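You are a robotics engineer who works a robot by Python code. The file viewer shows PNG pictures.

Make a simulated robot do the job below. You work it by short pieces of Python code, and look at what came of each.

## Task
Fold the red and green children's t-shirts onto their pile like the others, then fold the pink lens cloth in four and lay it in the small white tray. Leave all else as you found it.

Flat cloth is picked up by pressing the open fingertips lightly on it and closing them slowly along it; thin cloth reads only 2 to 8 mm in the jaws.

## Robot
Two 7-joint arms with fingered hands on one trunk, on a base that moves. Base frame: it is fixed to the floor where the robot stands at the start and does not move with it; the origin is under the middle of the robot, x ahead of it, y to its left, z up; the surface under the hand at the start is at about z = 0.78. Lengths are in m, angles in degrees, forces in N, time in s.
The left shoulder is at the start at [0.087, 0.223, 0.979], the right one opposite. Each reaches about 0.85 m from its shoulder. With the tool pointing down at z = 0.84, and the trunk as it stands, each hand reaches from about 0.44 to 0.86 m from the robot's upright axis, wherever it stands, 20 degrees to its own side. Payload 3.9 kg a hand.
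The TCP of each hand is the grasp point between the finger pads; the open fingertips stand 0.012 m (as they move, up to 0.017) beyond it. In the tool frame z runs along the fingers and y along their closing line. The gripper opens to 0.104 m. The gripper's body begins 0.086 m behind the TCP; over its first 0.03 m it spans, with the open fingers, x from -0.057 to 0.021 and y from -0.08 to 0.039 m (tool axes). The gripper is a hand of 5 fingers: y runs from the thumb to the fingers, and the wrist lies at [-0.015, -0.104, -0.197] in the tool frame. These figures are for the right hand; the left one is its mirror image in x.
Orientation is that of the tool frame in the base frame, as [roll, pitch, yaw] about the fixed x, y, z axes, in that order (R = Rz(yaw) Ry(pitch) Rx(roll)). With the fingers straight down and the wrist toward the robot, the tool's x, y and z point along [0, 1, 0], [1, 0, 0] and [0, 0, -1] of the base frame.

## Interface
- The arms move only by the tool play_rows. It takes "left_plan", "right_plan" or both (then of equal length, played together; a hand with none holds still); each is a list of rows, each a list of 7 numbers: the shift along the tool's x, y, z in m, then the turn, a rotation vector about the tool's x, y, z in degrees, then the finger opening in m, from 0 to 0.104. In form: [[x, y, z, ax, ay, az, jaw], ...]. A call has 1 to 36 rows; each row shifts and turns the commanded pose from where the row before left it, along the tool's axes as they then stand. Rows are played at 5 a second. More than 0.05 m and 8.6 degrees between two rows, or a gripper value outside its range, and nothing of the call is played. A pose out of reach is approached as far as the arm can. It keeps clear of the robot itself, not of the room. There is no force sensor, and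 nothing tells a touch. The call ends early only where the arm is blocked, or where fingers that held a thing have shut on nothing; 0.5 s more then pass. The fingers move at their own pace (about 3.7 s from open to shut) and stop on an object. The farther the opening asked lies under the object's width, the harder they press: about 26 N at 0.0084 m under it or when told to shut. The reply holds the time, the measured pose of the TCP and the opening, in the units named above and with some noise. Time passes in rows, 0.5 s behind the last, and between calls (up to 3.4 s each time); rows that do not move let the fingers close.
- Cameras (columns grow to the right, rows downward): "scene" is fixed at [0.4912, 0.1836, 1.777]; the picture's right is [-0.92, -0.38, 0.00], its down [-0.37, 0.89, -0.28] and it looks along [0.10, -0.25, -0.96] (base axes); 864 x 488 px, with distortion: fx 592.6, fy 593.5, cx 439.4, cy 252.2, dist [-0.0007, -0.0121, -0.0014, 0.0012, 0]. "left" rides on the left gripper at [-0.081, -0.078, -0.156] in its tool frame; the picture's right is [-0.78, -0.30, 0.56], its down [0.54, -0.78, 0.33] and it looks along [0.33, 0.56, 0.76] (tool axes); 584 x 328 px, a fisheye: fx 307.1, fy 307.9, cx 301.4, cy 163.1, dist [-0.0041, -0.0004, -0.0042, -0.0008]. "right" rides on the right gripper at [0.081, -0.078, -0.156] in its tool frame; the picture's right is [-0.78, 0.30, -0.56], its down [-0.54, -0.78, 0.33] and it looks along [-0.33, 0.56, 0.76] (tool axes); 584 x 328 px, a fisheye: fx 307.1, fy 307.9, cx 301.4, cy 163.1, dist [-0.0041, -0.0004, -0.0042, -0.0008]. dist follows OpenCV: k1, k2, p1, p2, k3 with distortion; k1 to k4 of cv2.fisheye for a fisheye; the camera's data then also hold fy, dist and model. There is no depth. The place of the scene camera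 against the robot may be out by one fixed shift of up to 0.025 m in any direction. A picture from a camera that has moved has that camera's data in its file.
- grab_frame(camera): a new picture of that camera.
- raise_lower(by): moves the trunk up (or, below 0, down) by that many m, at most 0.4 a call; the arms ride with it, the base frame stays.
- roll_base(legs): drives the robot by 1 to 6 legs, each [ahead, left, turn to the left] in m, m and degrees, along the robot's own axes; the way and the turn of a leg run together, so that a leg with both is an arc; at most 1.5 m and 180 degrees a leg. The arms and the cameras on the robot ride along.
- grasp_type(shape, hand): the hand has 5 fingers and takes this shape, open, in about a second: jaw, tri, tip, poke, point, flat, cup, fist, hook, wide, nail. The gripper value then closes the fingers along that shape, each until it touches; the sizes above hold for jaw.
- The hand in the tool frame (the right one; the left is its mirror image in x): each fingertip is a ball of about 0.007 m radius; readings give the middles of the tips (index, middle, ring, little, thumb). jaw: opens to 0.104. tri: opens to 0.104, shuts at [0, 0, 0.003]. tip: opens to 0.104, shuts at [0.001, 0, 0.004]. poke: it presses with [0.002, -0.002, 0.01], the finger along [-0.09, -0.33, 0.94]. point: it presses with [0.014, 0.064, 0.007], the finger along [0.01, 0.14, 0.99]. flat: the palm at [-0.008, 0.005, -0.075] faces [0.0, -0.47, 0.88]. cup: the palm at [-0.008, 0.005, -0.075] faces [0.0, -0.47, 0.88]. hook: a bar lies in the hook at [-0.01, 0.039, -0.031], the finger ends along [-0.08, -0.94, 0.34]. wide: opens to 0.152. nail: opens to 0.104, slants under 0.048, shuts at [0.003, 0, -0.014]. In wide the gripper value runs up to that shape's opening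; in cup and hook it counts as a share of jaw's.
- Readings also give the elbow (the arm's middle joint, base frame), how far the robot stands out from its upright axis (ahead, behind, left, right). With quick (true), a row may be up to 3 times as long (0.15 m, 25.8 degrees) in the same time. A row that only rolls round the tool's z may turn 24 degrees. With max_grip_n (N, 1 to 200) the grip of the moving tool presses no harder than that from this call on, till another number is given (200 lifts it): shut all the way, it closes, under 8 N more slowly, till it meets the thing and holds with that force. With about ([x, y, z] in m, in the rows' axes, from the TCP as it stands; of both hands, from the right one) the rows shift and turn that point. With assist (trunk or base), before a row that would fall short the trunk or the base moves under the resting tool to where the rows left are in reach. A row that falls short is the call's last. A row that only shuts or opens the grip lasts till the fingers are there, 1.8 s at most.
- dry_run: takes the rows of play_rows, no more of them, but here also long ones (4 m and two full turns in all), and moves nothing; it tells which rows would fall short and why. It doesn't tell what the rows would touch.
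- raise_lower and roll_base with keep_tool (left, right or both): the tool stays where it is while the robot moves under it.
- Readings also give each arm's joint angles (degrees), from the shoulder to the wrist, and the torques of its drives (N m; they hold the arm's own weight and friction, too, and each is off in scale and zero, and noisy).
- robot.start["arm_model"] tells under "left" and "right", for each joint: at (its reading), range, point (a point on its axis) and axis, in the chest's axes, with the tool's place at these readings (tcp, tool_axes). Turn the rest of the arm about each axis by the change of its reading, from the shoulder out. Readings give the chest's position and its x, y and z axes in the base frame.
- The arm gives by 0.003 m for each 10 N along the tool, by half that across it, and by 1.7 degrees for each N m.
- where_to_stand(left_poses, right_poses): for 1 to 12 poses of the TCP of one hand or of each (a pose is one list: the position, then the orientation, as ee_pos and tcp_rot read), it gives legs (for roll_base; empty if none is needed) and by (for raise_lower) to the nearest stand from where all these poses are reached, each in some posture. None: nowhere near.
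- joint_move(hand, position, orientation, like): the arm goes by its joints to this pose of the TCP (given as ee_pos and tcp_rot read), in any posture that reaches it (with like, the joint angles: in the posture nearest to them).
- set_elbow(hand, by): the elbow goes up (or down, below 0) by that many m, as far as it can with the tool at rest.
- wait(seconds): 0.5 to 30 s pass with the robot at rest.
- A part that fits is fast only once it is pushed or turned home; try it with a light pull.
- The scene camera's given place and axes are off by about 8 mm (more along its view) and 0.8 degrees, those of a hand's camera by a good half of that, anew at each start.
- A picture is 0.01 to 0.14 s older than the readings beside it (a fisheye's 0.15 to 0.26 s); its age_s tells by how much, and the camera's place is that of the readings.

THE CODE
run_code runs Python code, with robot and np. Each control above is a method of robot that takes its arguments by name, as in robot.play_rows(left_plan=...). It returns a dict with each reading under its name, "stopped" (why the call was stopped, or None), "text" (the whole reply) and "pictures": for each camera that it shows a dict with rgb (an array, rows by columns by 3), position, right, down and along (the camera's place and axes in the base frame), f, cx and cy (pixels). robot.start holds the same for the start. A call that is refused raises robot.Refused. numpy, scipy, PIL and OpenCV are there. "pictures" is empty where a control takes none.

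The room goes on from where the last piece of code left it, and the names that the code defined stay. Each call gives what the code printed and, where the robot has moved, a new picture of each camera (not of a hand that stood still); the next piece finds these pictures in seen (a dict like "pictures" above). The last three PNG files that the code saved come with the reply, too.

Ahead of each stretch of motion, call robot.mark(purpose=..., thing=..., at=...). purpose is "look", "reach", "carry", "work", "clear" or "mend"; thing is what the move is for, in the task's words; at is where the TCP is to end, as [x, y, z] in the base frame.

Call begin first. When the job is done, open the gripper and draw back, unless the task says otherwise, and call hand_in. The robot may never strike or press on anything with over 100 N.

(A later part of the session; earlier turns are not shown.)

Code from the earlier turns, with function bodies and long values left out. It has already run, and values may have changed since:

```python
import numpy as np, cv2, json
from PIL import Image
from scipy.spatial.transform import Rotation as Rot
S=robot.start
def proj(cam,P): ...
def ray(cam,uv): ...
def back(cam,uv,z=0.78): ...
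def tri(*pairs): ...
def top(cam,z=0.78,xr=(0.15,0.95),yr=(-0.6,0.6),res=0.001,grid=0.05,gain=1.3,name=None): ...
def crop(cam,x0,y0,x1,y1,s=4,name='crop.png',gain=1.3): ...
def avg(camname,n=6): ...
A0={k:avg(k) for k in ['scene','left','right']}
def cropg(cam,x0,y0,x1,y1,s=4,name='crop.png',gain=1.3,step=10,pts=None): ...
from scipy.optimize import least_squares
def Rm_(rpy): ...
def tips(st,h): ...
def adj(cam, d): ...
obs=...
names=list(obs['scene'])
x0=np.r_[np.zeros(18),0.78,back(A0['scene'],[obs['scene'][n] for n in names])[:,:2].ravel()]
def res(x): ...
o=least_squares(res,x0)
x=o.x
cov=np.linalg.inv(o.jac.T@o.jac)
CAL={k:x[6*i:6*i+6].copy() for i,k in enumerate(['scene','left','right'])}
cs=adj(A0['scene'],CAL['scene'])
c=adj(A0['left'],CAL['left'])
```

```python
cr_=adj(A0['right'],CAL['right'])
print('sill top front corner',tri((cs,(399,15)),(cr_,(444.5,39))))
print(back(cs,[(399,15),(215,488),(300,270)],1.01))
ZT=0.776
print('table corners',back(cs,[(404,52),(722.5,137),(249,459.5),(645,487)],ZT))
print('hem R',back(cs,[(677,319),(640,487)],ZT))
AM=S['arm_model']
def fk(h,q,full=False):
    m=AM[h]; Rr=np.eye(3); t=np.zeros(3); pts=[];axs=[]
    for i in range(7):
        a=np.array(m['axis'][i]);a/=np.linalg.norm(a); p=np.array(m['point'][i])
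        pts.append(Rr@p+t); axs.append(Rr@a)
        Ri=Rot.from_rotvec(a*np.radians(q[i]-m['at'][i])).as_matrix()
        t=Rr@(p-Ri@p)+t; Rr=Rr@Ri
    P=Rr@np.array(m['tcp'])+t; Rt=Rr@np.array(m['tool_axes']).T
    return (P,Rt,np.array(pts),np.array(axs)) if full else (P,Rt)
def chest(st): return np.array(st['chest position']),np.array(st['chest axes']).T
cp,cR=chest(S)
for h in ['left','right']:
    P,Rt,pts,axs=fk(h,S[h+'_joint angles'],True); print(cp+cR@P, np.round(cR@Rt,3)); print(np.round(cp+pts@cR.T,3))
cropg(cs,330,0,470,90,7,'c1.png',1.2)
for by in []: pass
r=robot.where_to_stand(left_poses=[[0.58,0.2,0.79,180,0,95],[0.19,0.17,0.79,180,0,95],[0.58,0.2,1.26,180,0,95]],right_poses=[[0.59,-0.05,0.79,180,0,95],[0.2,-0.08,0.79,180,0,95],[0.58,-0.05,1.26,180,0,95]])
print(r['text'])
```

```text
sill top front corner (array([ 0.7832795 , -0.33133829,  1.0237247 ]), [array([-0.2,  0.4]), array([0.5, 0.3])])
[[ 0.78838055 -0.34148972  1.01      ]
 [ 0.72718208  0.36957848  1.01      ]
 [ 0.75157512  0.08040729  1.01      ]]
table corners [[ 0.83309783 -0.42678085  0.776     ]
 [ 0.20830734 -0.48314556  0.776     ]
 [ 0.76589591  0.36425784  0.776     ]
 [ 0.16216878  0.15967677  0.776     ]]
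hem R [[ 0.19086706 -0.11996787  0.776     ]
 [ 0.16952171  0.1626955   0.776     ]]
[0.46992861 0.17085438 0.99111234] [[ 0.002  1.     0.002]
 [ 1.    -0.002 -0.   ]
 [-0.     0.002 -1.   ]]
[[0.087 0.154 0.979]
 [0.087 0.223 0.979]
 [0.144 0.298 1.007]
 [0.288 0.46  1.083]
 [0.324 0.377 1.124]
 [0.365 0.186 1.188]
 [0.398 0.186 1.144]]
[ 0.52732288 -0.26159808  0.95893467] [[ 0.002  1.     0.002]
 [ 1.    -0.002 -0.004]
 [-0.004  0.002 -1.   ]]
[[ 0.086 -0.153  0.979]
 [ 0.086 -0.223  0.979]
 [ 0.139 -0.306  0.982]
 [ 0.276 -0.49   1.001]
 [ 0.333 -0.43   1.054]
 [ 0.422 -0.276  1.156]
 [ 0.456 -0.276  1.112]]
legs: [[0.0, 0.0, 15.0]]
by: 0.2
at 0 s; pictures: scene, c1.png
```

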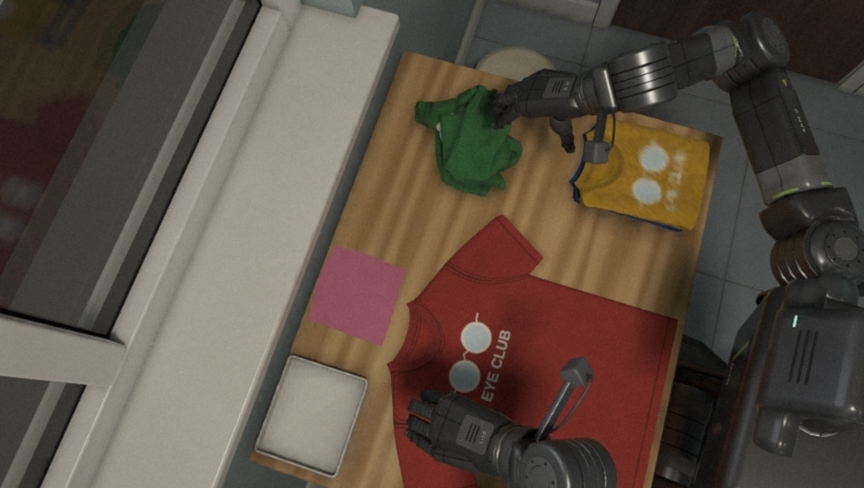

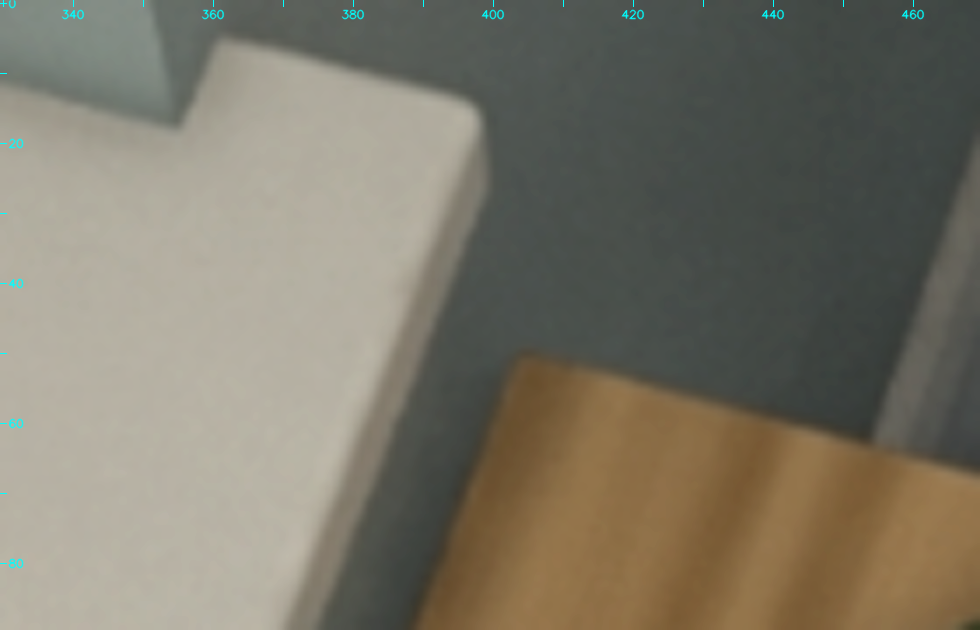

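```python
TH=np.radians(5.0)
RT=Rot.from_euler('z',TH).as_matrix()
def W(p): return np.asarray(p,float)@RT.T      # table frame -> base frame
def T(p): return np.asarray(p,float)@RT        # base frame -> table frame
RD=Rm_([180,0,90])
def ori(yaw=0,pitch=0,roll=0):
    # table frame; yaw about z (0: fingers side away from robot); pitch>0: tool z tips toward the fingers' side; roll about the heading
    return Rot.from_euler('z',yaw,degrees=True).as_matrix()@Rot.from_euler('x',roll,degrees=True).as_matrix()@Rot.from_euler('y',-pitch,degrees=True).as_matrix()@RD
def ik(h,P,Rt,q0,iters=60,center=0.0):
    q=np.array(q0,float); rng=np.array(AM[h]['range'])
    for it in range(iters):
        p,R_,pts,axs=fk(h,q,True)
        e=np.r_[P-p,0.3*Rot.from_matrix(Rt@R_.T).as_rotvec()]
        if np.linalg.norm(e)<3e-4: break
        J=np.vstack([np.cross(axs,p-pts).T,0.3*axs.T])
        m=np.minimum(q-rng[:,0],rng[:,1]-q); w=np.clip(m/20,0.03,1)
        Jw=J*w
        dq=w*(Jw.T@np.linalg.solve(Jw@Jw.T+1e-4*np.eye(6),e))
        dq=np.degrees(dq); dq*=min(1,10/(np.abs(dq).max()+1e-9))
        q=np.clip(q+dq,rng[:,0]+1,rng[:,1]-1)
    return q,np.linalg.norm(e)
def fk(h,q,full=False):
    m=AM[h]; Rr=np.eye(3); t=np.zeros(3); pts=np.zeros((7,3));axs=np.zeros((7,3))
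    if 'K' not in m:
        m['A']=np.array(m['axis']);m['A']/=np.linalg.norm(m['A'],axis=1,keepdims=True);m['P']=np.array(m['point'])
        m['K']=[np.array([[0,-a[2],a[1]],[a[2],0,-a[0]],[-a[1],a[0],0]]) for a in m['A']]
    for i in range(7):
        a=m['A'][i]; p=m['P'][i]; K=m['K'][i]; th=np.radians(q[i]-m['at'][i])
        pts[i]=Rr@p+t; axs[i]=Rr@a
        Ri=np.eye(3)+np.sin(th)*K+(1-np.cos(th))*K@K
        t=Rr@(p-Ri@p)+t; Rr=Rr@Ri
    P=Rr@np.array(m['tcp'])+t; Rt=Rr@np.array(m['tool_axes']).T
    return (P,Rt,pts,axs) if full else (P,Rt)
def chain(h,poses,cp_,cR_,q0=None,n=6):
    q=np.array(S[h+'_joint angles'] if q0 is None else q0,float); p0,R0=fk(h,q); rng=np.array(AM[h]['range'])
    for P,R_ in poses:
        P1=cR_.T@(np.array(P)-cp_); R1=cR_.T@R_
        rv=Rot.from_matrix(R1@R0.T).as_rotvec()
        for s in np.linspace(0,1,n+1)[1:]:
            q,e=ik(h,p0+(P1-p0)*s,Rot.from_rotvec(rv*s).as_matrix()@R0,q)
        p0,R0=P1,R1
        el=cp_+cR_@fk(h,q,True)[2][3]
        print('  ',h,np.round(P,2),'err %.3f'%e,np.round(q).astype(int),'margin %d'%np.minimum(q-rng[:,0],rng[:,1]-q).min(),'elbow',np.round(el,2))
for bx,cz,pit in [(-0.12,1.14,8),(-0.12,1.22,5)]:
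    cp_=np.array([bx+0.02,0,cz]);cR_=Rot.from_euler('y',pit,degrees=True).as_matrix()
    print(bx,cz)
    chain('left',[([0.59,0.16,0.79],ori()),([0.59,0.14,1.25],ori(0,45)),([0.4,0.13,1.0],ori(0,30)),([0.19,0.13,0.80],ori(0,20)),([0.19,0.13,0.79],ori(0,0)),([0.3,0.24,0.79],ori(-70)),([0.3,-0.07,0.79],ori(-70)),([0.6,0.15,0.79],ori(-60)),([0.6,0.0,0.79],ori(-60)),([0.2,-0.3,0.83],ori(-60))],cp_,cR_)
```

```text
-0.12 1.14
   left [0.59 0.16 0.79] err 0.000 [ 86  23 -98  58  58 -47  52] margin 45 elbow [0.24 0.33 1.07]
   left [0.59 0.14 1.25] err 0.000 [118  34 -87  88  35 -61  69] margin 51 elbow [0.2  0.39 1.24]
   left [0.4  0.13 1.  ] err 0.000 [101  46 -98 134  21 -86  94] margin 10 elbow [0.18 0.45 1.15]
   left [0.19 0.13 0.8 ] err 0.025 [  71   35 -129  143  -18 -113  115] margin 1 elbow [0.18 0.4  1.  ]
   left [0.19 0.13 0.79] err 0.021 [  93   34 -131  143   19  -91  125] margin 1 elbow [0.22 0.39 1.1 ]
   left [0.3  0.24 0.79] err 0.000 [ 117   61 -145  111  125  -21  -56] margin 2 elbow [0.1  0.5  1.18]
   left [ 0.3  -0.07  0.79] err 0.000 [ 112    7 -136  105   43  -15   68] margin 11 elbow [0.26 0.25 1.2 ]
   left [0.6  0.15 0.79] err 0.008 [  87    4 -146    7    3   58  104] margin 1 elbow [0.26 0.24 1.06]
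   left [0.6  0.   0.79] err 0.018 [  87   -9 -146    7   -3   49  117] margin 1 elbow [0.25 0.16 1.06]
   left [ 0.2  -0.3   0.83] err 0.000 [  93  -22 -106   85   53  -54   63] margin 1 elbow [0.23 0.08 1.1 ]
-0.12 1.22
   left [0.59 0.16 0.79] err 0.000 [  76   17 -101   46   58  -37   51] margin 39 elbow [0.24 0.3  1.11]
   left [0.59 0.14 1.25] err 0.000 [109  37 -92  95  24 -60  79] margin 48 elbow [0.2  0.4  1.28]
   left [0.4  0.13 1.  ] err 0.000 [  88   45 -104  131    6  -84   99] margin 13 elbow [0.18 0.44 1.18]
   left [0.19 0.13 0.8 ] err 0.000 [  56   38 -126  132  -27 -102  115] margin 11 elbow [0.14 0.41 1.04]
   left [0.19 0.13 0.79] err 0.000 [  64   42 -118  134    2  -88  111] margin 10 elbow [0.15 0.43 1.08]
   left [0.3  0.24 0.79] err 0.000 [ 100   54 -144  102  147  -13  -81] margin 2 elbow [0.14 0.48 1.22]
   left [ 0.3  -0.07  0.79] err 0.026 [ 102   -3 -146   95  163   12  -51] margin 1 elbow [0.26 0.2  1.24]
   left [0.6  0.15 0.79] err 0.028 [  76    5 -124    8  163  -50  -80] margin 1 elbow [0.24 0.24 1.1 ]
   left [0.6  0.   0.79] err 0.038 [  75  -10 -130    3  163  -44  -68] margin 1 elbow [0.23 0.15 1.09]
   left [ 0.2  -0.3   0.83] err 0.000 [  76  -22 -110   78   42  -51   61] margin 1 elbow [0.22 0.08 1.11]
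at 0 s; pictures: none, as the robot has not moved
```

```python
robot.mark(purpose='reach',thing='red t-shirt',at=W([0.58,0.16,0.79]).tolist())
st=robot.raise_lower(by=0.2,keep_tool='both')
print(st['text'])
```

```text
t: 3.6
left_ee_pos: [0.4722, 0.171, 0.9885]
left_tcp_rot: [-179.8, 0.0, 90.0]
left_opening: 0.1037
left_shape: jaw
left_fingertips: [[-0.006, 0.0568, 0.0031], [0.0111, 0.0589, 0.004], [0.0284, 0.0603, 0.0005], [0.0433, 0.0578, -0.0188], [0.0004, -0.0586, 0.0025]]
left_joint angles: [96.5, 49.9, -98.6, 119.6, 54.6, -73.2, 76.6]
left_joint torques: [11.6, -0.85, 5.9, 0.12, -0.66, -0.03, 0.08]
left_elbow: [0.242, 0.461, 1.217]
right_ee_pos: [0.5296, -0.2617, 0.9551]
right_tcp_rot: [-179.8, 0.2, 90.0]
right_opening: 0.1037
right_shape: jaw
right_fingertips: [[0.0057, 0.058, 0.0035], [-0.0109, 0.0591, 0.0044], [-0.0282, 0.0584, -0.0001], [-0.0418, 0.0562, -0.0196], [-0.0002, -0.0595, 0.0021]]
right_joint angles: [75.1, 56.7, -77.2, 105.5, -127.5, 67.6, -127.0]
right_joint torques: [16.57, 3.33, 10.3, 1.14, -0.65, -0.22, -0.18]
right_elbow: [0.206, -0.486, 1.149]
trunk travel left (down, up): [-0.314, 0.077]
robot x, y, heading: [0.0001, -0.0035, -0.0]
stands out: [0.61, 0.36, 0.53, 0.56]
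chest position: [-0.0217, -0.0004, 1.2]
chest axes: [[0.9997, 0.0, -0.0243], [0.0, 1.0, 0.0004], [0.0243, -0.0004, 0.9997]]
at 4 s; pictures: scene
```

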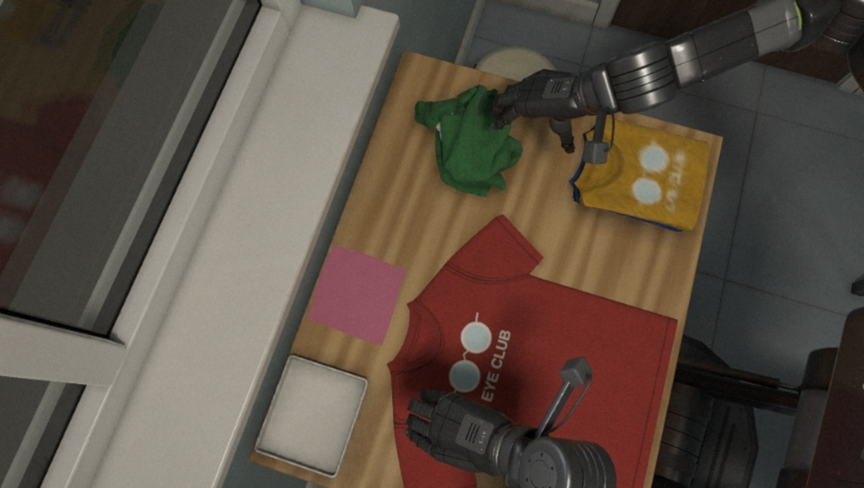

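```python
from scipy.interpolate import PchipInterpolator
from scipy.spatial.transform import Slerp
HS=['left','right']
def meas(h,s=None):
    s=s or st
    return T(s[h+'_ee_pos']),RT.T@Rm_(s[h+'_tcp_rot'])
CMD={}
def sync(h,s=None,jaw=None):
    p,R_=meas(h,s); CMD[h]=[p,R_,jaw if jaw is not None else (CMD[h][2] if h in CMD else 0.104)]
for h in HS: sync(h)
def ypr(R_):
    e=Rot.from_matrix(R_@RD.T).as_euler('ZXY',degrees=True); return np.round([e[0],-e[2],e[1]],1)
def path(h,wps,start=None):
    """wps: (n rows, pos, R, jaw); smooth (pchip) through the way points, easing at both ends"""
    p0,R0,j0=start or CMD[h]
    ts=[0];Ps=[np.array(p0)];Rs=[R0];Js=[j0]
    for n,p,R_,j in wps:
        ts.append(ts[-1]+n);Ps.append(Ps[-1] if p is None else np.array(p,float));Rs.append(Rs[-1] if R_ is None else R_);Js.append(Js[-1] if j is None else j)
    ts=np.array(ts,float); tt=np.arange(1,ts[-1]+1)
    te=np.r_[-1,ts,ts[-1]+1]
    def ip(V):
        V=np.array(V,float); Ve=np.concatenate([V[:1],V,V[-1:]])
        a=PchipInterpolator(te,Ve,axis=0)(tt)
        l=np.stack([np.interp(tt,ts,V.reshape(len(V),-1)[:,k]) for k in range(V.reshape(len(V),-1).shape[1])],-1).reshape(a.shape)
        return 0.7*a+0.3*l
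    PP=ip(Ps); JJ=np.interp(tt,ts,Js)
    RR=Slerp(ts,Rot.from_matrix(np.array(Rs)))(tt).as_matrix()
    return [[PP[i],RR[i],float(JJ[i])] for i in range(len(tt))]
def torows(h,smp,start=None):
    p0,R0,_=start or CMD[h]; rows=[]
    for p,R_,j in smp:
        rows.append([float(v) for v in np.r_[R0.T@(p-p0),np.degrees(Rot.from_matrix(R0.T@R_).as_rotvec()),j]]); p0,R0=p,R_
    return rows
def rowmax(rows):
    a=np.array(rows); return round(np.linalg.norm(a[:,:3],axis=1).max(),4),round(np.linalg.norm(a[:,3:6],axis=1).max(),1)
def dry(L=None,R=None):
    """L,R: lists of (pos,R) key poses"""
    kw={}
    for h,ps in (('left',L),('right',R)):
        if ps: kw[h+'_plan']=torows(h,[[np.array(p[0],float),p[1],CMD[h][2]] for p in ps])
    r=robot.dry_run(**kw); print(r['text'][:1500]); return r
def show(hs=HS):
    for h in hs:
        p,R_=meas(h); print(h,'pos',np.round(p,4),'ypr',ypr(R_),'err mm',np.round((p-CMD[h][0])*1000,1),'open',st[h+'_opening'],'q',np.round(st[h+'_joint angles']).astype(int),'elbow',np.round(T(st[h+'_elbow']),2))
    print('t',st['t'],'stopped',st['stopped'],'chest',st['chest position'])
LOG=[]
def play(L=None,R=None,quiet=False,**kw):
    global st
    smp={h:s for h,s in (('left',L),('right',R)) if s}
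    n=max(len(s) for s in smp.values())
    for h in smp: smp[h]=smp[h]+[smp[h][-1]]*(n-len(smp[h]))
    for h in smp:
        m=rowmax(torows(h,smp[h])); lim=(0.15,25.8) if kw.get('quick') else (0.05,8.6)
        assert m[0]<=lim[0] and m[1]<=lim[1],(h,m)
    for i in range(0,n,36):
        a={h+'_plan':torows(h,smp[h][i:i+36]) for h in smp}
        st=robot.play_rows(**a,**kw); LOG.append({k:v for k,v in st.items() if k!='pictures'})
        for h in smp: CMD[h]=list(smp[h][i:i+36][-1])
        bad=st['stopped'] or any(np.linalg.norm(meas(h)[0]-CMD[h][0])>0.02 for h in smp)
        if bad:
            print('!!',st['text']); break
    if not quiet: show(list(smp))
    return not bad
sL=0.0305+0.13; sR=0.0305-0.13
dry([([0.575,sL,0.79],ori()),([0.58,0.14,1.0],ori(0,20)),([0.6,0.13,1.24],ori(0,40)),([0.4,0.13,1.0],ori(0,25)),([0.3,0.13,0.9],ori(0,15)),([0.23,0.13,0.8],ori(0,10))],
    [([0.575,sR,0.79],ori()),([0.58,-0.12,1.0],ori(0,20)),([0.6,-0.13,1.24],ori(0,40)),([0.4,-0.13,1.0],ori(0,25)),([0.3,-0.13,0.9],ori(0,15)),([0.23,-0.13,0.8],ori(0,10))]);
```

```text
left hand would fall short: row 4, 5, 6 (row 4: joint 4 at its end (1 is at the shoulder); short by 0.068 m and 3.0 degrees; another posture of the arm reaches the last pose; with assist the robot looks for a place from which the rows are in reach)
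right hand would fall short: row 5, 6 (row 5: joint 4, 5 at its end (1 is at the shoulder); short by 0.105 m and 8.0 degrees; another posture of the arm reaches the last pose; with assist the robot looks for a place from which the rows are in reach)
left fingertips at the last pose, as now bent (base frame): [[0.275, 0.149, 0.808], [0.275, 0.166, 0.807], [0.274, 0.183, 0.812], [0.266, 0.197, 0.83], [0.16, 0.145, 0.789]]
right fingertips at the last pose, as now bent (base frame): [[0.297, -0.098, 0.809], [0.3, -0.115, 0.808], [0.3, -0.132, 0.812], [0.296, -0.147, 0.83], [0.183, -0.114, 0.789]]
at 4 s; pictures: scene
```

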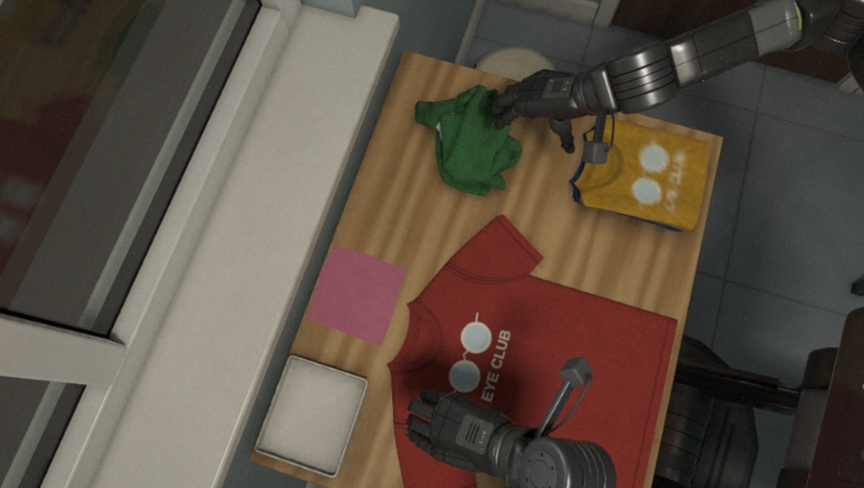

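```python
def basepose():
    x,y,hd=st['robot x, y, heading']; return T([x,y,0]),hd-5
def dry(L=None,R=None,base=None,verbose=False):
    kw={}
    b0,h0=basepose()
    if base is None: f=lambda p,R_:(np.array(p,float),R_)
    else:
        Rz=Rot.from_euler('z',h0-base[2],degrees=True).as_matrix(); b1=np.array([base[0],base[1],0])
        f=lambda p,R_:(Rz@(np.array(p,float)-b1)+b0,Rz@R_)
    for h,ps in (('left',L),('right',R)):
        if ps: kw[h+'_plan']=torows(h,[[*f(p[0],p[1]),CMD[h][2]] for p in ps])
    r=robot.dry_run(**kw)
    print(base,'|',' || '.join(l[:230] for l in r['text'].split('\n') if 'fingertips' not in l and not l.startswith('at '))); return r
def mir(ps,c=0.0):
    M=np.diag([1,-1,1]);X=np.diag([-1,1,1])
    return [([p[0],2*c-p[1],p[2]],M@R_@X) for p,R_ in ps]
for b in [-0.03,-0.06,-0.09,-0.12]:
  for pit in [0,12]:
    Lp=[([0.575,0.15,0.79],ori()),([0.58,0.14,1.0],ori(0,20)),([0.6,0.13,1.24],ori(0,40)),([0.4,0.13,1.0],ori(0,pit*1.5)),([0.3,0.13,0.9],ori(0,pit)),([0.23,0.13,0.8],ori(0,pit))]
    dry(Lp,mir(Lp),base=(b,0,0))
print('side fold')
for b in [0.0,-0.03,-0.06,-0.09]:
  for y in [-90,-60]:
    Lp=[([0.6,0.16,0.9],ori(y)),([0.615,0.15,0.79],ori(y)),([0.615,0.085,0.86],ori(y)),([0.615,0.02,0.795],ori(y))]
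    Rp=[([0.35,0.0,0.9],ori(60)),([0.33,0.21,0.79],ori(60)),([0.33,0.085,0.91],ori(80)),([0.33,-0.045,0.795],ori(90))]
    dry(Lp,Rp,base=(b,0,0))
```

```text
(-0.03, 0, 0) | right hand would fall short: row 6 (row 6: joint 3, 5 at its end (1 is at the shoulder); short by 0.017 m and 0.0 degrees; another posture of the arm reaches the last pose; with assist the robot looks for a place from which the ro
(-0.03, 0, 0) | left hand would fall short: row 5, 6 (row 5: joint 4 at its end (1 is at the shoulder); short by 0.045 m and 2.0 degrees; another posture of the arm reaches the last pose; with assist the robot looks for a place from which the row || right hand would fall short: row 5, 6 (row 5: joint 4, 5 at its end (1 is at the shoulder); short by 0.048 m and 2.0 degrees; another posture of the arm reaches the last pose; with assist the robot looks for a place from which the
(-0.06, 0, 0) | every row is in reach
(-0.06, 0, 0) | right hand would fall short: row 6 (row 6: joint 3, 5 at its end (1 is at the shoulder); short by 0.092 m and 0.0 degrees; another posture of the arm reaches the last pose; with assist the robot looks for a place from which the ro
(-0.09, 0, 0) | every row is in reach
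(-0.09, 0, 0) | right hand would fall short: row 6 (row 6: joint 3, 5 at its end (1 is at the shoulder); short by 0.082 m and 0.0 degrees; another posture of the arm reaches the last pose; with assist the robot looks for a place from which the ro
(-0.12, 0, 0) | every row is in reach
(-0.12, 0, 0) | right hand would fall short: row 6 (row 6: joint 3, 5 at its end (1 is at the shoulder); short by 0.072 m and 0.0 degrees; another posture of the arm reaches the last pose; with assist the robot looks for a place from which the ro
side fold
(0.0, 0, 0) | left hand would fall short: row 2, 3, 4 (row 2: the arm is stretched; short by 0.038 m and 0.0 degrees; the last pose is in reach with the trunk moved by -0.15 m; with assist the robot looks for a place from which the rows are in 
(0.0, 0, 0) | every row is in reach
(-0.03, 0, 0) | left hand would fall short: row 1, 2, 3, 4 (row 1: the arm is stretched; short by 0.003 m and 1.0 degrees; the last pose is in reach with the trunk moved by -0.2 m; with assist the robot looks for a place from which the rows are i || right hand would fall short: row 4 (row 4: joint 3, 5 at its end (1 is at the shoulder); short by 0.021 m and 1.0 degrees; another posture of the arm reaches the last pose; with assist the robot looks for a place from which the ro
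(-0.03, 0, 0) | right hand would fall short: row 4 (row 4: joint 3, 5 at its end (1 is at the shoulder); short by 0.021 m and 1.0 degrees; another posture of the arm reaches the last pose; with assist the robot looks for a place from which the ro
(-0.06, 0, 0) | left hand would fall short: row 1, 2, 3, 4 (row 1: the arm is stretched; short by 0.021 m and 8.0 degrees; the last pose is in reach with the trunk moved by -0.3 m; with assist the robot looks for a place from which the rows are i || right hand would fall short: row 4 (row 4: joint 3, 5 at its end (1 is at the shoulder); short by 0.044 m and 3.0 degrees; another posture of the arm reaches the last pose; with assist the robot looks for a place from which the ro
(-0.06, 0, 0) | left hand would fall short: row 2, 3, 4 (row 2: the arm is stretched; short by 0.05 m and 0.0 degrees; the last pose is in reach with the trunk moved by -0.15 m; with assist the robot looks for a place from which the rows are in r || right hand would fall short: row 4 (row 4: joint 3, 5 at its end (1 is at the shoulder); short by 0.044 m and 3.0 degrees; another posture of the arm reaches the last pose; with assist the robot looks for a place from which the ro
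(-0.09, 0, 0) | left hand would fall short: row 1, 2, 3, 4 (row 1: the arm is stretched; short by 0.039 m and 14.0 degrees; the last pose is in reach with the trunk moved by -0.25 m; with assist the robot looks for a place from which the rows are || right hand would fall short: row 4 (row 4: joint 3, 5 at its end (1 is at the shoulder); short by 0.066 m and 4.0 degrees; another posture of the arm reaches the last pose; with assist the robot looks for a place from which the ro
(-0.09, 0, 0) | left hand would fall short: row 1, 2, 3, 4 (row 1: the arm is stretched; short by 0.007 m and 2.0 degrees; the last pose is in reach with the trunk moved by -0.25 m; with assist the robot looks for a place from which the rows are  || right hand would fall short: row 4 (row 4: joint 3, 5 at its end (1 is at the shoulder); short by 0.066 m and 4.0 degrees; another posture of the arm reaches the last pose; with assist the robot looks for a place from which the ro
at 4 s; pictures: scene
```

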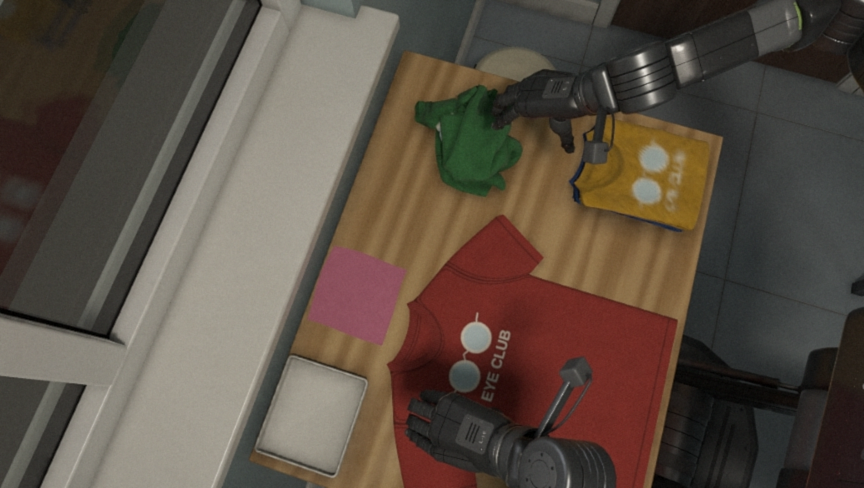

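```python
def cam(k,n=4):
    return adj(avg(k,n),CAL[k])
def topt(c,z=None,ur=(0.10,0.85),vr=(-0.55,0.35),res=0.0008,grid=0.05,gain=1.3,name='t.png',pts=None):
    c=dict(c)
    for k in ['position','right','down','along']: c[k]=T(c[k])
    im=top(c,ZT+0.003 if z is None else z,ur,vr,res,grid,gain)
    if pts is not None:
        for p in pts: cv2.circle(im,(int(round((vr[1]-p[1])/res)),int(round((ur[1]-p[0])/res))),3,(0,255,255),1)
    if name: Image.fromarray(im).save(name)
    return im
cs=cam('scene')
topt(cs,name='t1.png')
topt(cs,z=0.3,ur=(-0.45,0.5),vr=(-0.9,0.4),res=0.0012,grid=0.1,gain=2.5,name='t2.png')
for yaw,pit in [(0,0),(0,-10),(-15,0),(-25,0)]:
    Lp=[([0.575,0.15,0.79],ori()),([0.58,0.14,1.0],ori(0,20)),([0.6,0.13,1.24],ori(0,30)),([0.4,0.13,1.0],ori(yaw,pit)),([0.3,0.13,0.9],ori(yaw,pit)),([0.23,0.13,0.8],ori(yaw,pit))]
    dry(Lp,mir(Lp))
```

```text
None | left hand would fall short: row 5, 6 (row 5: joint 4 at its end (1 is at the shoulder); short by 0.083 m and 0.0 degrees; the last pose is in reach with the trunk moved by 0.05 m; with assist the robot looks for a place from which || right hand would fall short: row 6 (row 6: joint 3, 5 at its end (1 is at the shoulder); short by 0.012 m and 1.0 degrees; another posture of the arm reaches the last pose; with assist the robot looks for a place from which the ro
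None | left hand would fall short: row 5, 6 (row 5: joint 4 at its end (1 is at the shoulder); short by 0.023 m and 0.0 degrees; another posture of the arm reaches the last pose; with assist the robot looks for a place from which the row
None | left hand would fall short: row 5, 6 (row 5: joint 4 at its end (1 is at the shoulder); short by 0.083 m and 0.0 degrees; the last pose is in reach with the trunk moved by 0.05 m; with assist the robot looks for a place from which || right hand would fall short: row 6 (row 6: joint 4 at its end (1 is at the shoulder); short by 0.112 m and 0.0 degrees; another posture of the arm reaches the last pose; with assist the robot looks for a place from which the rows 
None | left hand would fall short: row 5, 6 (row 5: joint 4 at its end (1 is at the shoulder); short by 0.072 m and 0.0 degrees; the last pose is in reach with the trunk moved by 0.05 m; with assist the robot looks for a place from which || right hand would fall short: row 6 (row 6: joint 4, 5 at its end (1 is at the shoulder); short by 0.06 m and 0.0 degrees; another posture of the arm reaches the last pose; with assist the robot looks for a place from which the row
at 4 s; pictures: scene, t1.png, t2.png
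```

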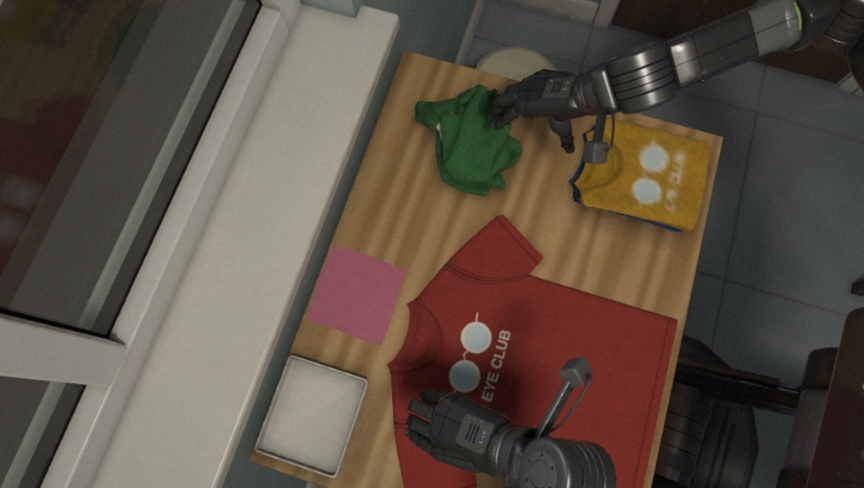

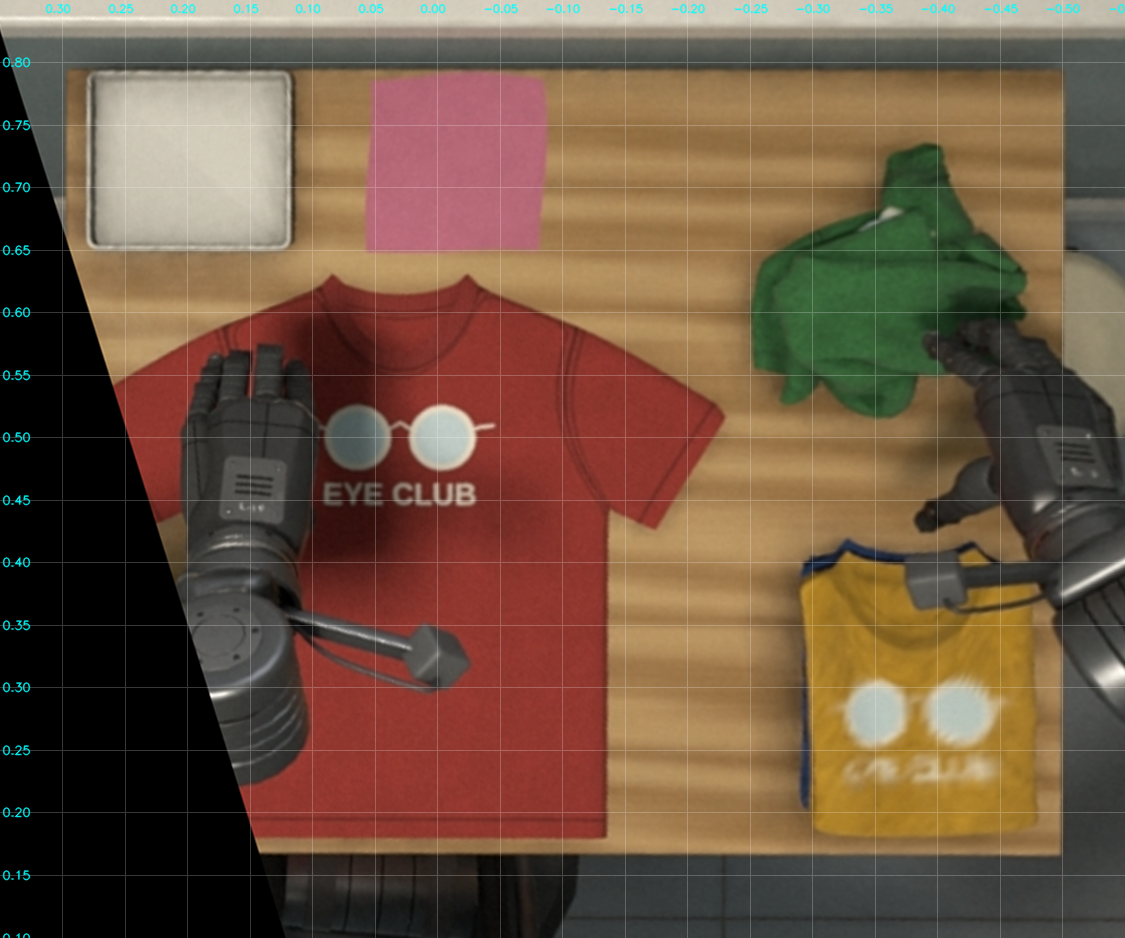

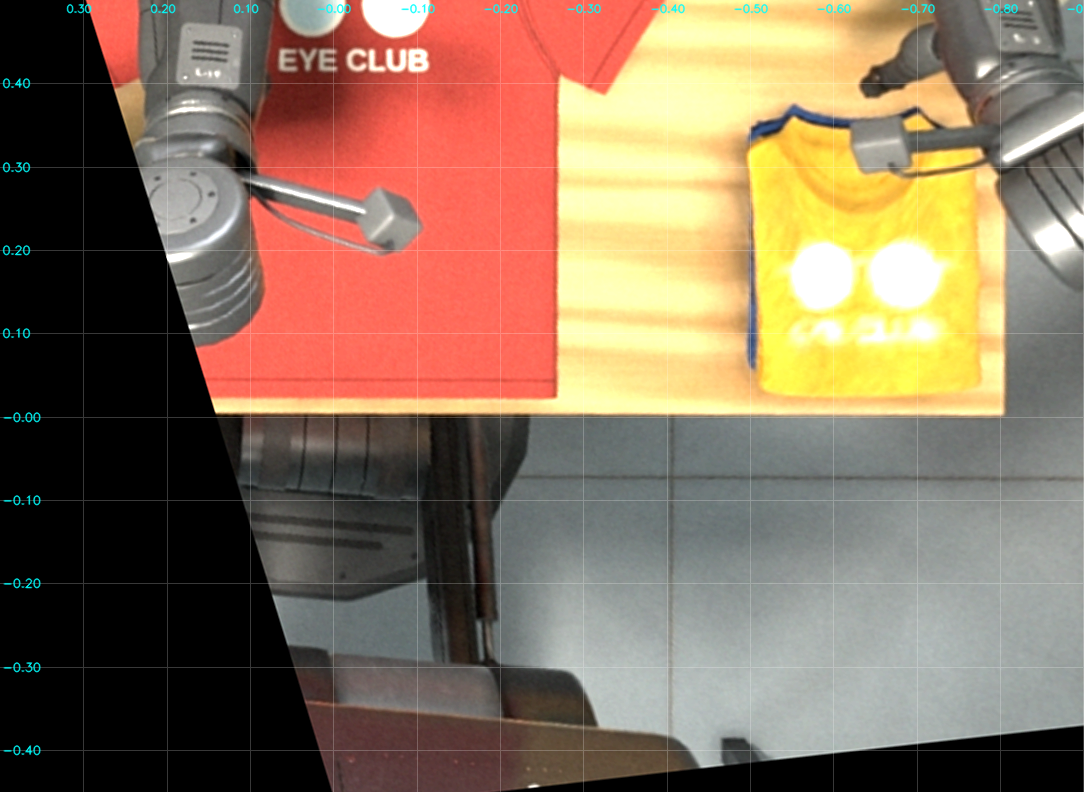

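```python
Lp=[([0.565,0.155,0.79],ori()),([0.58,0.14,1.0],ori(0,20)),([0.6,0.125,1.24],ori(0,30)),([0.4,0.125,1.0],ori(0,10)),([0.3,0.125,0.9],ori(0,0)),([0.23,0.125,0.8],ori(0,0))]
Rp=[([p[0],p[1]-0.25,p[2]],R_) for p,R_ in Lp]
r=dry(Lp,Rp,base=(-0.08,0.0,-5))
if 'every row' in r['text']:
    robot.mark(purpose='reach',thing='red t-shirt',at=W([0.565,0.155,0.79]).tolist())
    st=robot.roll_base(legs=[[-0.08,0,0]],keep_tool='both'); print(st['text'])
```

```text
(-0.08, 0.0, -5) | every row is in reach
t: 6.0
left_ee_pos: [0.4726, 0.1709, 0.9889]
left_tcp_rot: [-179.8, 0.0, 90.0]
left_opening: 0.1037
left_shape: jaw
left_fingertips: [[-0.006, 0.0568, 0.0031], [0.0111, 0.0589, 0.004], [0.0284, 0.0603, 0.0005], [0.0433, 0.0578, -0.0188], [0.0004, -0.0586, 0.0025]]
left_joint angles: [94.9, 42.7, -97.7, 101.0, 58.0, -66.7, 66.7]
left_joint torques: [13.06, -1.43, 6.19, 0.01, -0.6, 0.08, 0.08]
left_elbow: [0.19, 0.431, 1.217]
right_ee_pos: [0.5301, -0.262, 0.956]
right_tcp_rot: [-179.8, 0.2, 90.1]
right_opening: 0.1037
right_shape: jaw
right_fingertips: [[0.0057, 0.058, 0.0035], [-0.0109, 0.0591, 0.0044], [-0.0282, 0.0584, -0.0001], [-0.0418, 0.0562, -0.0196], [-0.0002, -0.0595, 0.0021]]
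right_joint angles: [77.2, 45.8, -77.0, 84.6, -124.2, 63.3, -137.2]
right_joint torques: [19.09, 2.82, 9.97, 1.26, -0.74, -0.29, -0.13]
right_elbow: [0.172, -0.444, 1.149]
trunk travel left (down, up): [-0.318, 0.073]
robot x, y, heading: [-0.0786, 0.0002, 0.1]
stands out: [0.69, 0.36, 0.5, 0.52]
chest position: [-0.1015, -0.0003, 1.2036]
chest axes: [[0.9997, 0.0, -0.0233], [0.0, 1.0, 0.0003], [0.0233, -0.0003, 0.9997]]
at 6 s; pictures: scene
```

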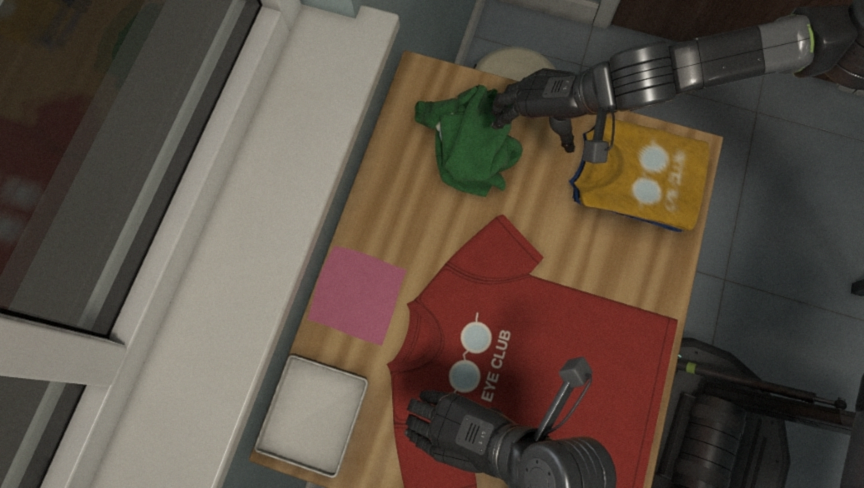

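```python
for h in HS: sync(h)
robot.mark(purpose='reach',thing='red t-shirt (shoulders)',at=W([0.564,0.153,0.795]).tolist())
play(path('left',[(7,[0.555,0.153,0.86],ori(),0.055),(4,[0.564,0.153,0.812],ori(),0.044)]),
     path('right',[(7,[0.555,-0.105,0.87],ori(),0.055),(4,[0.564,-0.093,0.812],ori(),0.044)]))
print(st['text'])
def tipsT(h): return T(tips(st,h))
for h in HS: print(np.round(tipsT(h),4))
```

```text
left pos [0.5633 0.154  0.8138] ypr [-0.3  0.2  0.1] err mm [-0.7  1.   1.8] open 0.0448 q [  77   31 -102   70   48  -46   67] elbow [0.25 0.36 1.13]
right pos [ 0.5637 -0.0919  0.8125] ypr [-0.2 -0.1  0.2] err mm [-0.3  1.1  0.5] open 0.0433 q [  69   10  -85   52 -137   51 -128] elbow [ 0.22 -0.28  1.08]
t 9.3 stopped None chest [-0.101, 0.0009, 1.2029]
t: 9.3
left_ee_pos: [0.5477, 0.2025, 0.8138]
left_tcp_rot: [179.8, -0.1, 94.7]
left_opening: 0.0448
left_shape: jaw
left_fingertips: [[-0.0056, 0.0301, 0.0034], [0.0114, 0.0291, 0.0044], [0.0269, 0.0291, -0.0003], [0.0422, 0.0309, -0.0126], [0.0007, -0.0301, 0.0026]]
left_joint angles: [77.3, 31.4, -102.1, 70.4, 47.6, -46.5, 67.0]
left_joint torques: [14.7, 1.03, 5.24, 0.32, -0.34, 0.15, -0.05]
left_elbow: [0.216, 0.377, 1.129]
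right_ee_pos: [0.5696, -0.0424, 0.8125]
right_tcp_rot: [-179.9, -0.2, 94.8]
right_opening: 0.0433
right_shape: jaw
right_fingertips: [[0.0055, 0.0286, 0.0041], [-0.0106, 0.0287, 0.0033], [-0.0276, 0.0294, 0.0004], [-0.0417, 0.0312, -0.0117], [-0.0005, -0.0305, 0.0033]]
right_joint angles: [69.1, 9.5, -84.7, 52.3, -137.3, 51.2, -128.0]
right_joint torques: [21.88, -1.13, 7.2, 1.86, -0.64, -0.26, -0.19]
right_elbow: [0.239, -0.257, 1.081]
left joints allow a turn about the tool's z of: [20.0, -80.0]
right joints allow a turn about the tool's z of: [50.0, -20.0]
trunk travel left (down, up): [-0.318, 0.073]
robot x, y, heading: [-0.0785, 0.0002, 0.1]
stands out: [0.72, 0.36, 0.45, 0.33]
chest position: [-0.101, 0.0009, 1.2029]
chest axes: [[0.9997, 0.0, -0.0239], [0.0, 1.0, -0.0008], [0.0239, 0.0008, 0.9997]]
[[0.5933 0.1482 0.8105]
 [0.5924 0.1652 0.8095]
 [0.5925 0.1807 0.8142]
 [0.5943 0.196  0.8266]
 [0.5332 0.1549 0.8111]]
[[ 0.5923 -0.0865  0.8084]
 [ 0.5924 -0.1026  0.8091]
 [ 0.593  -0.1196  0.812 ]
 [ 0.5948 -0.1337  0.824 ]
 [ 0.5332 -0.0923  0.8093]]
at 9 s; pictures: scene, right, left
```

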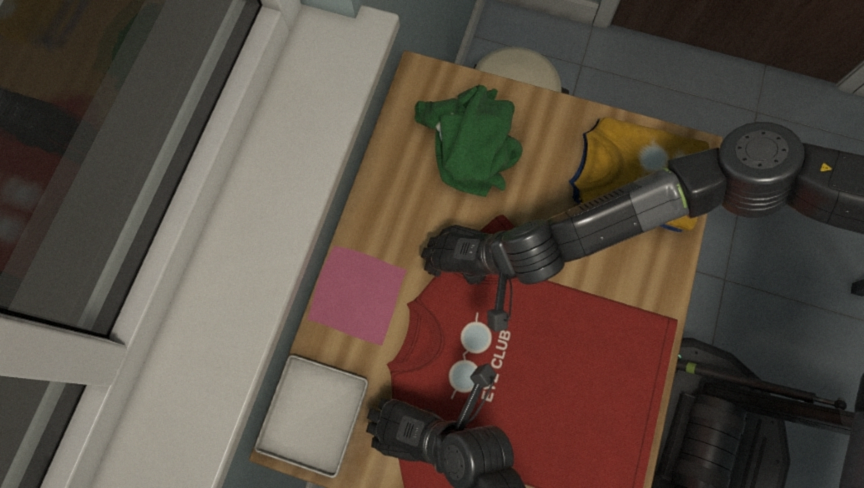

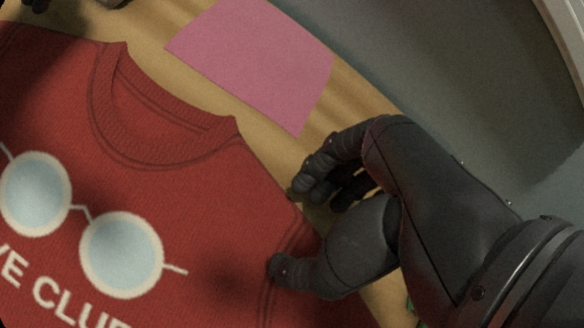

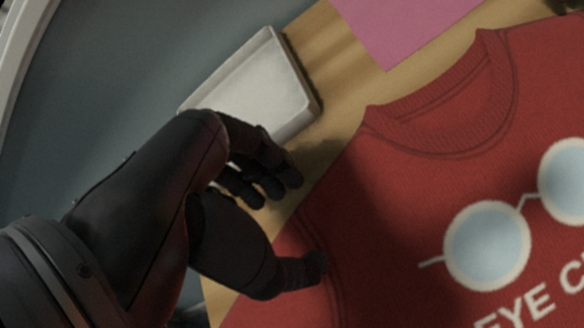

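```python
A1={k:avg(k,6) for k in ['scene','left','right']}
cropg(A1['right'],0,0,350,328,3,'c1.png',1.6);cropg(A1['left'],240,0,584,328,3,'c2.png',1.8)
topt(adj(A1['scene'],CAL['scene']),ur=(0.48,0.78),vr=(-0.52,-0.2),res=0.0003,gain=2.0,name='c3.png',grid=0.05);
```

```text
at 9 s; pictures: c1.png, c2.png, c3.png
```

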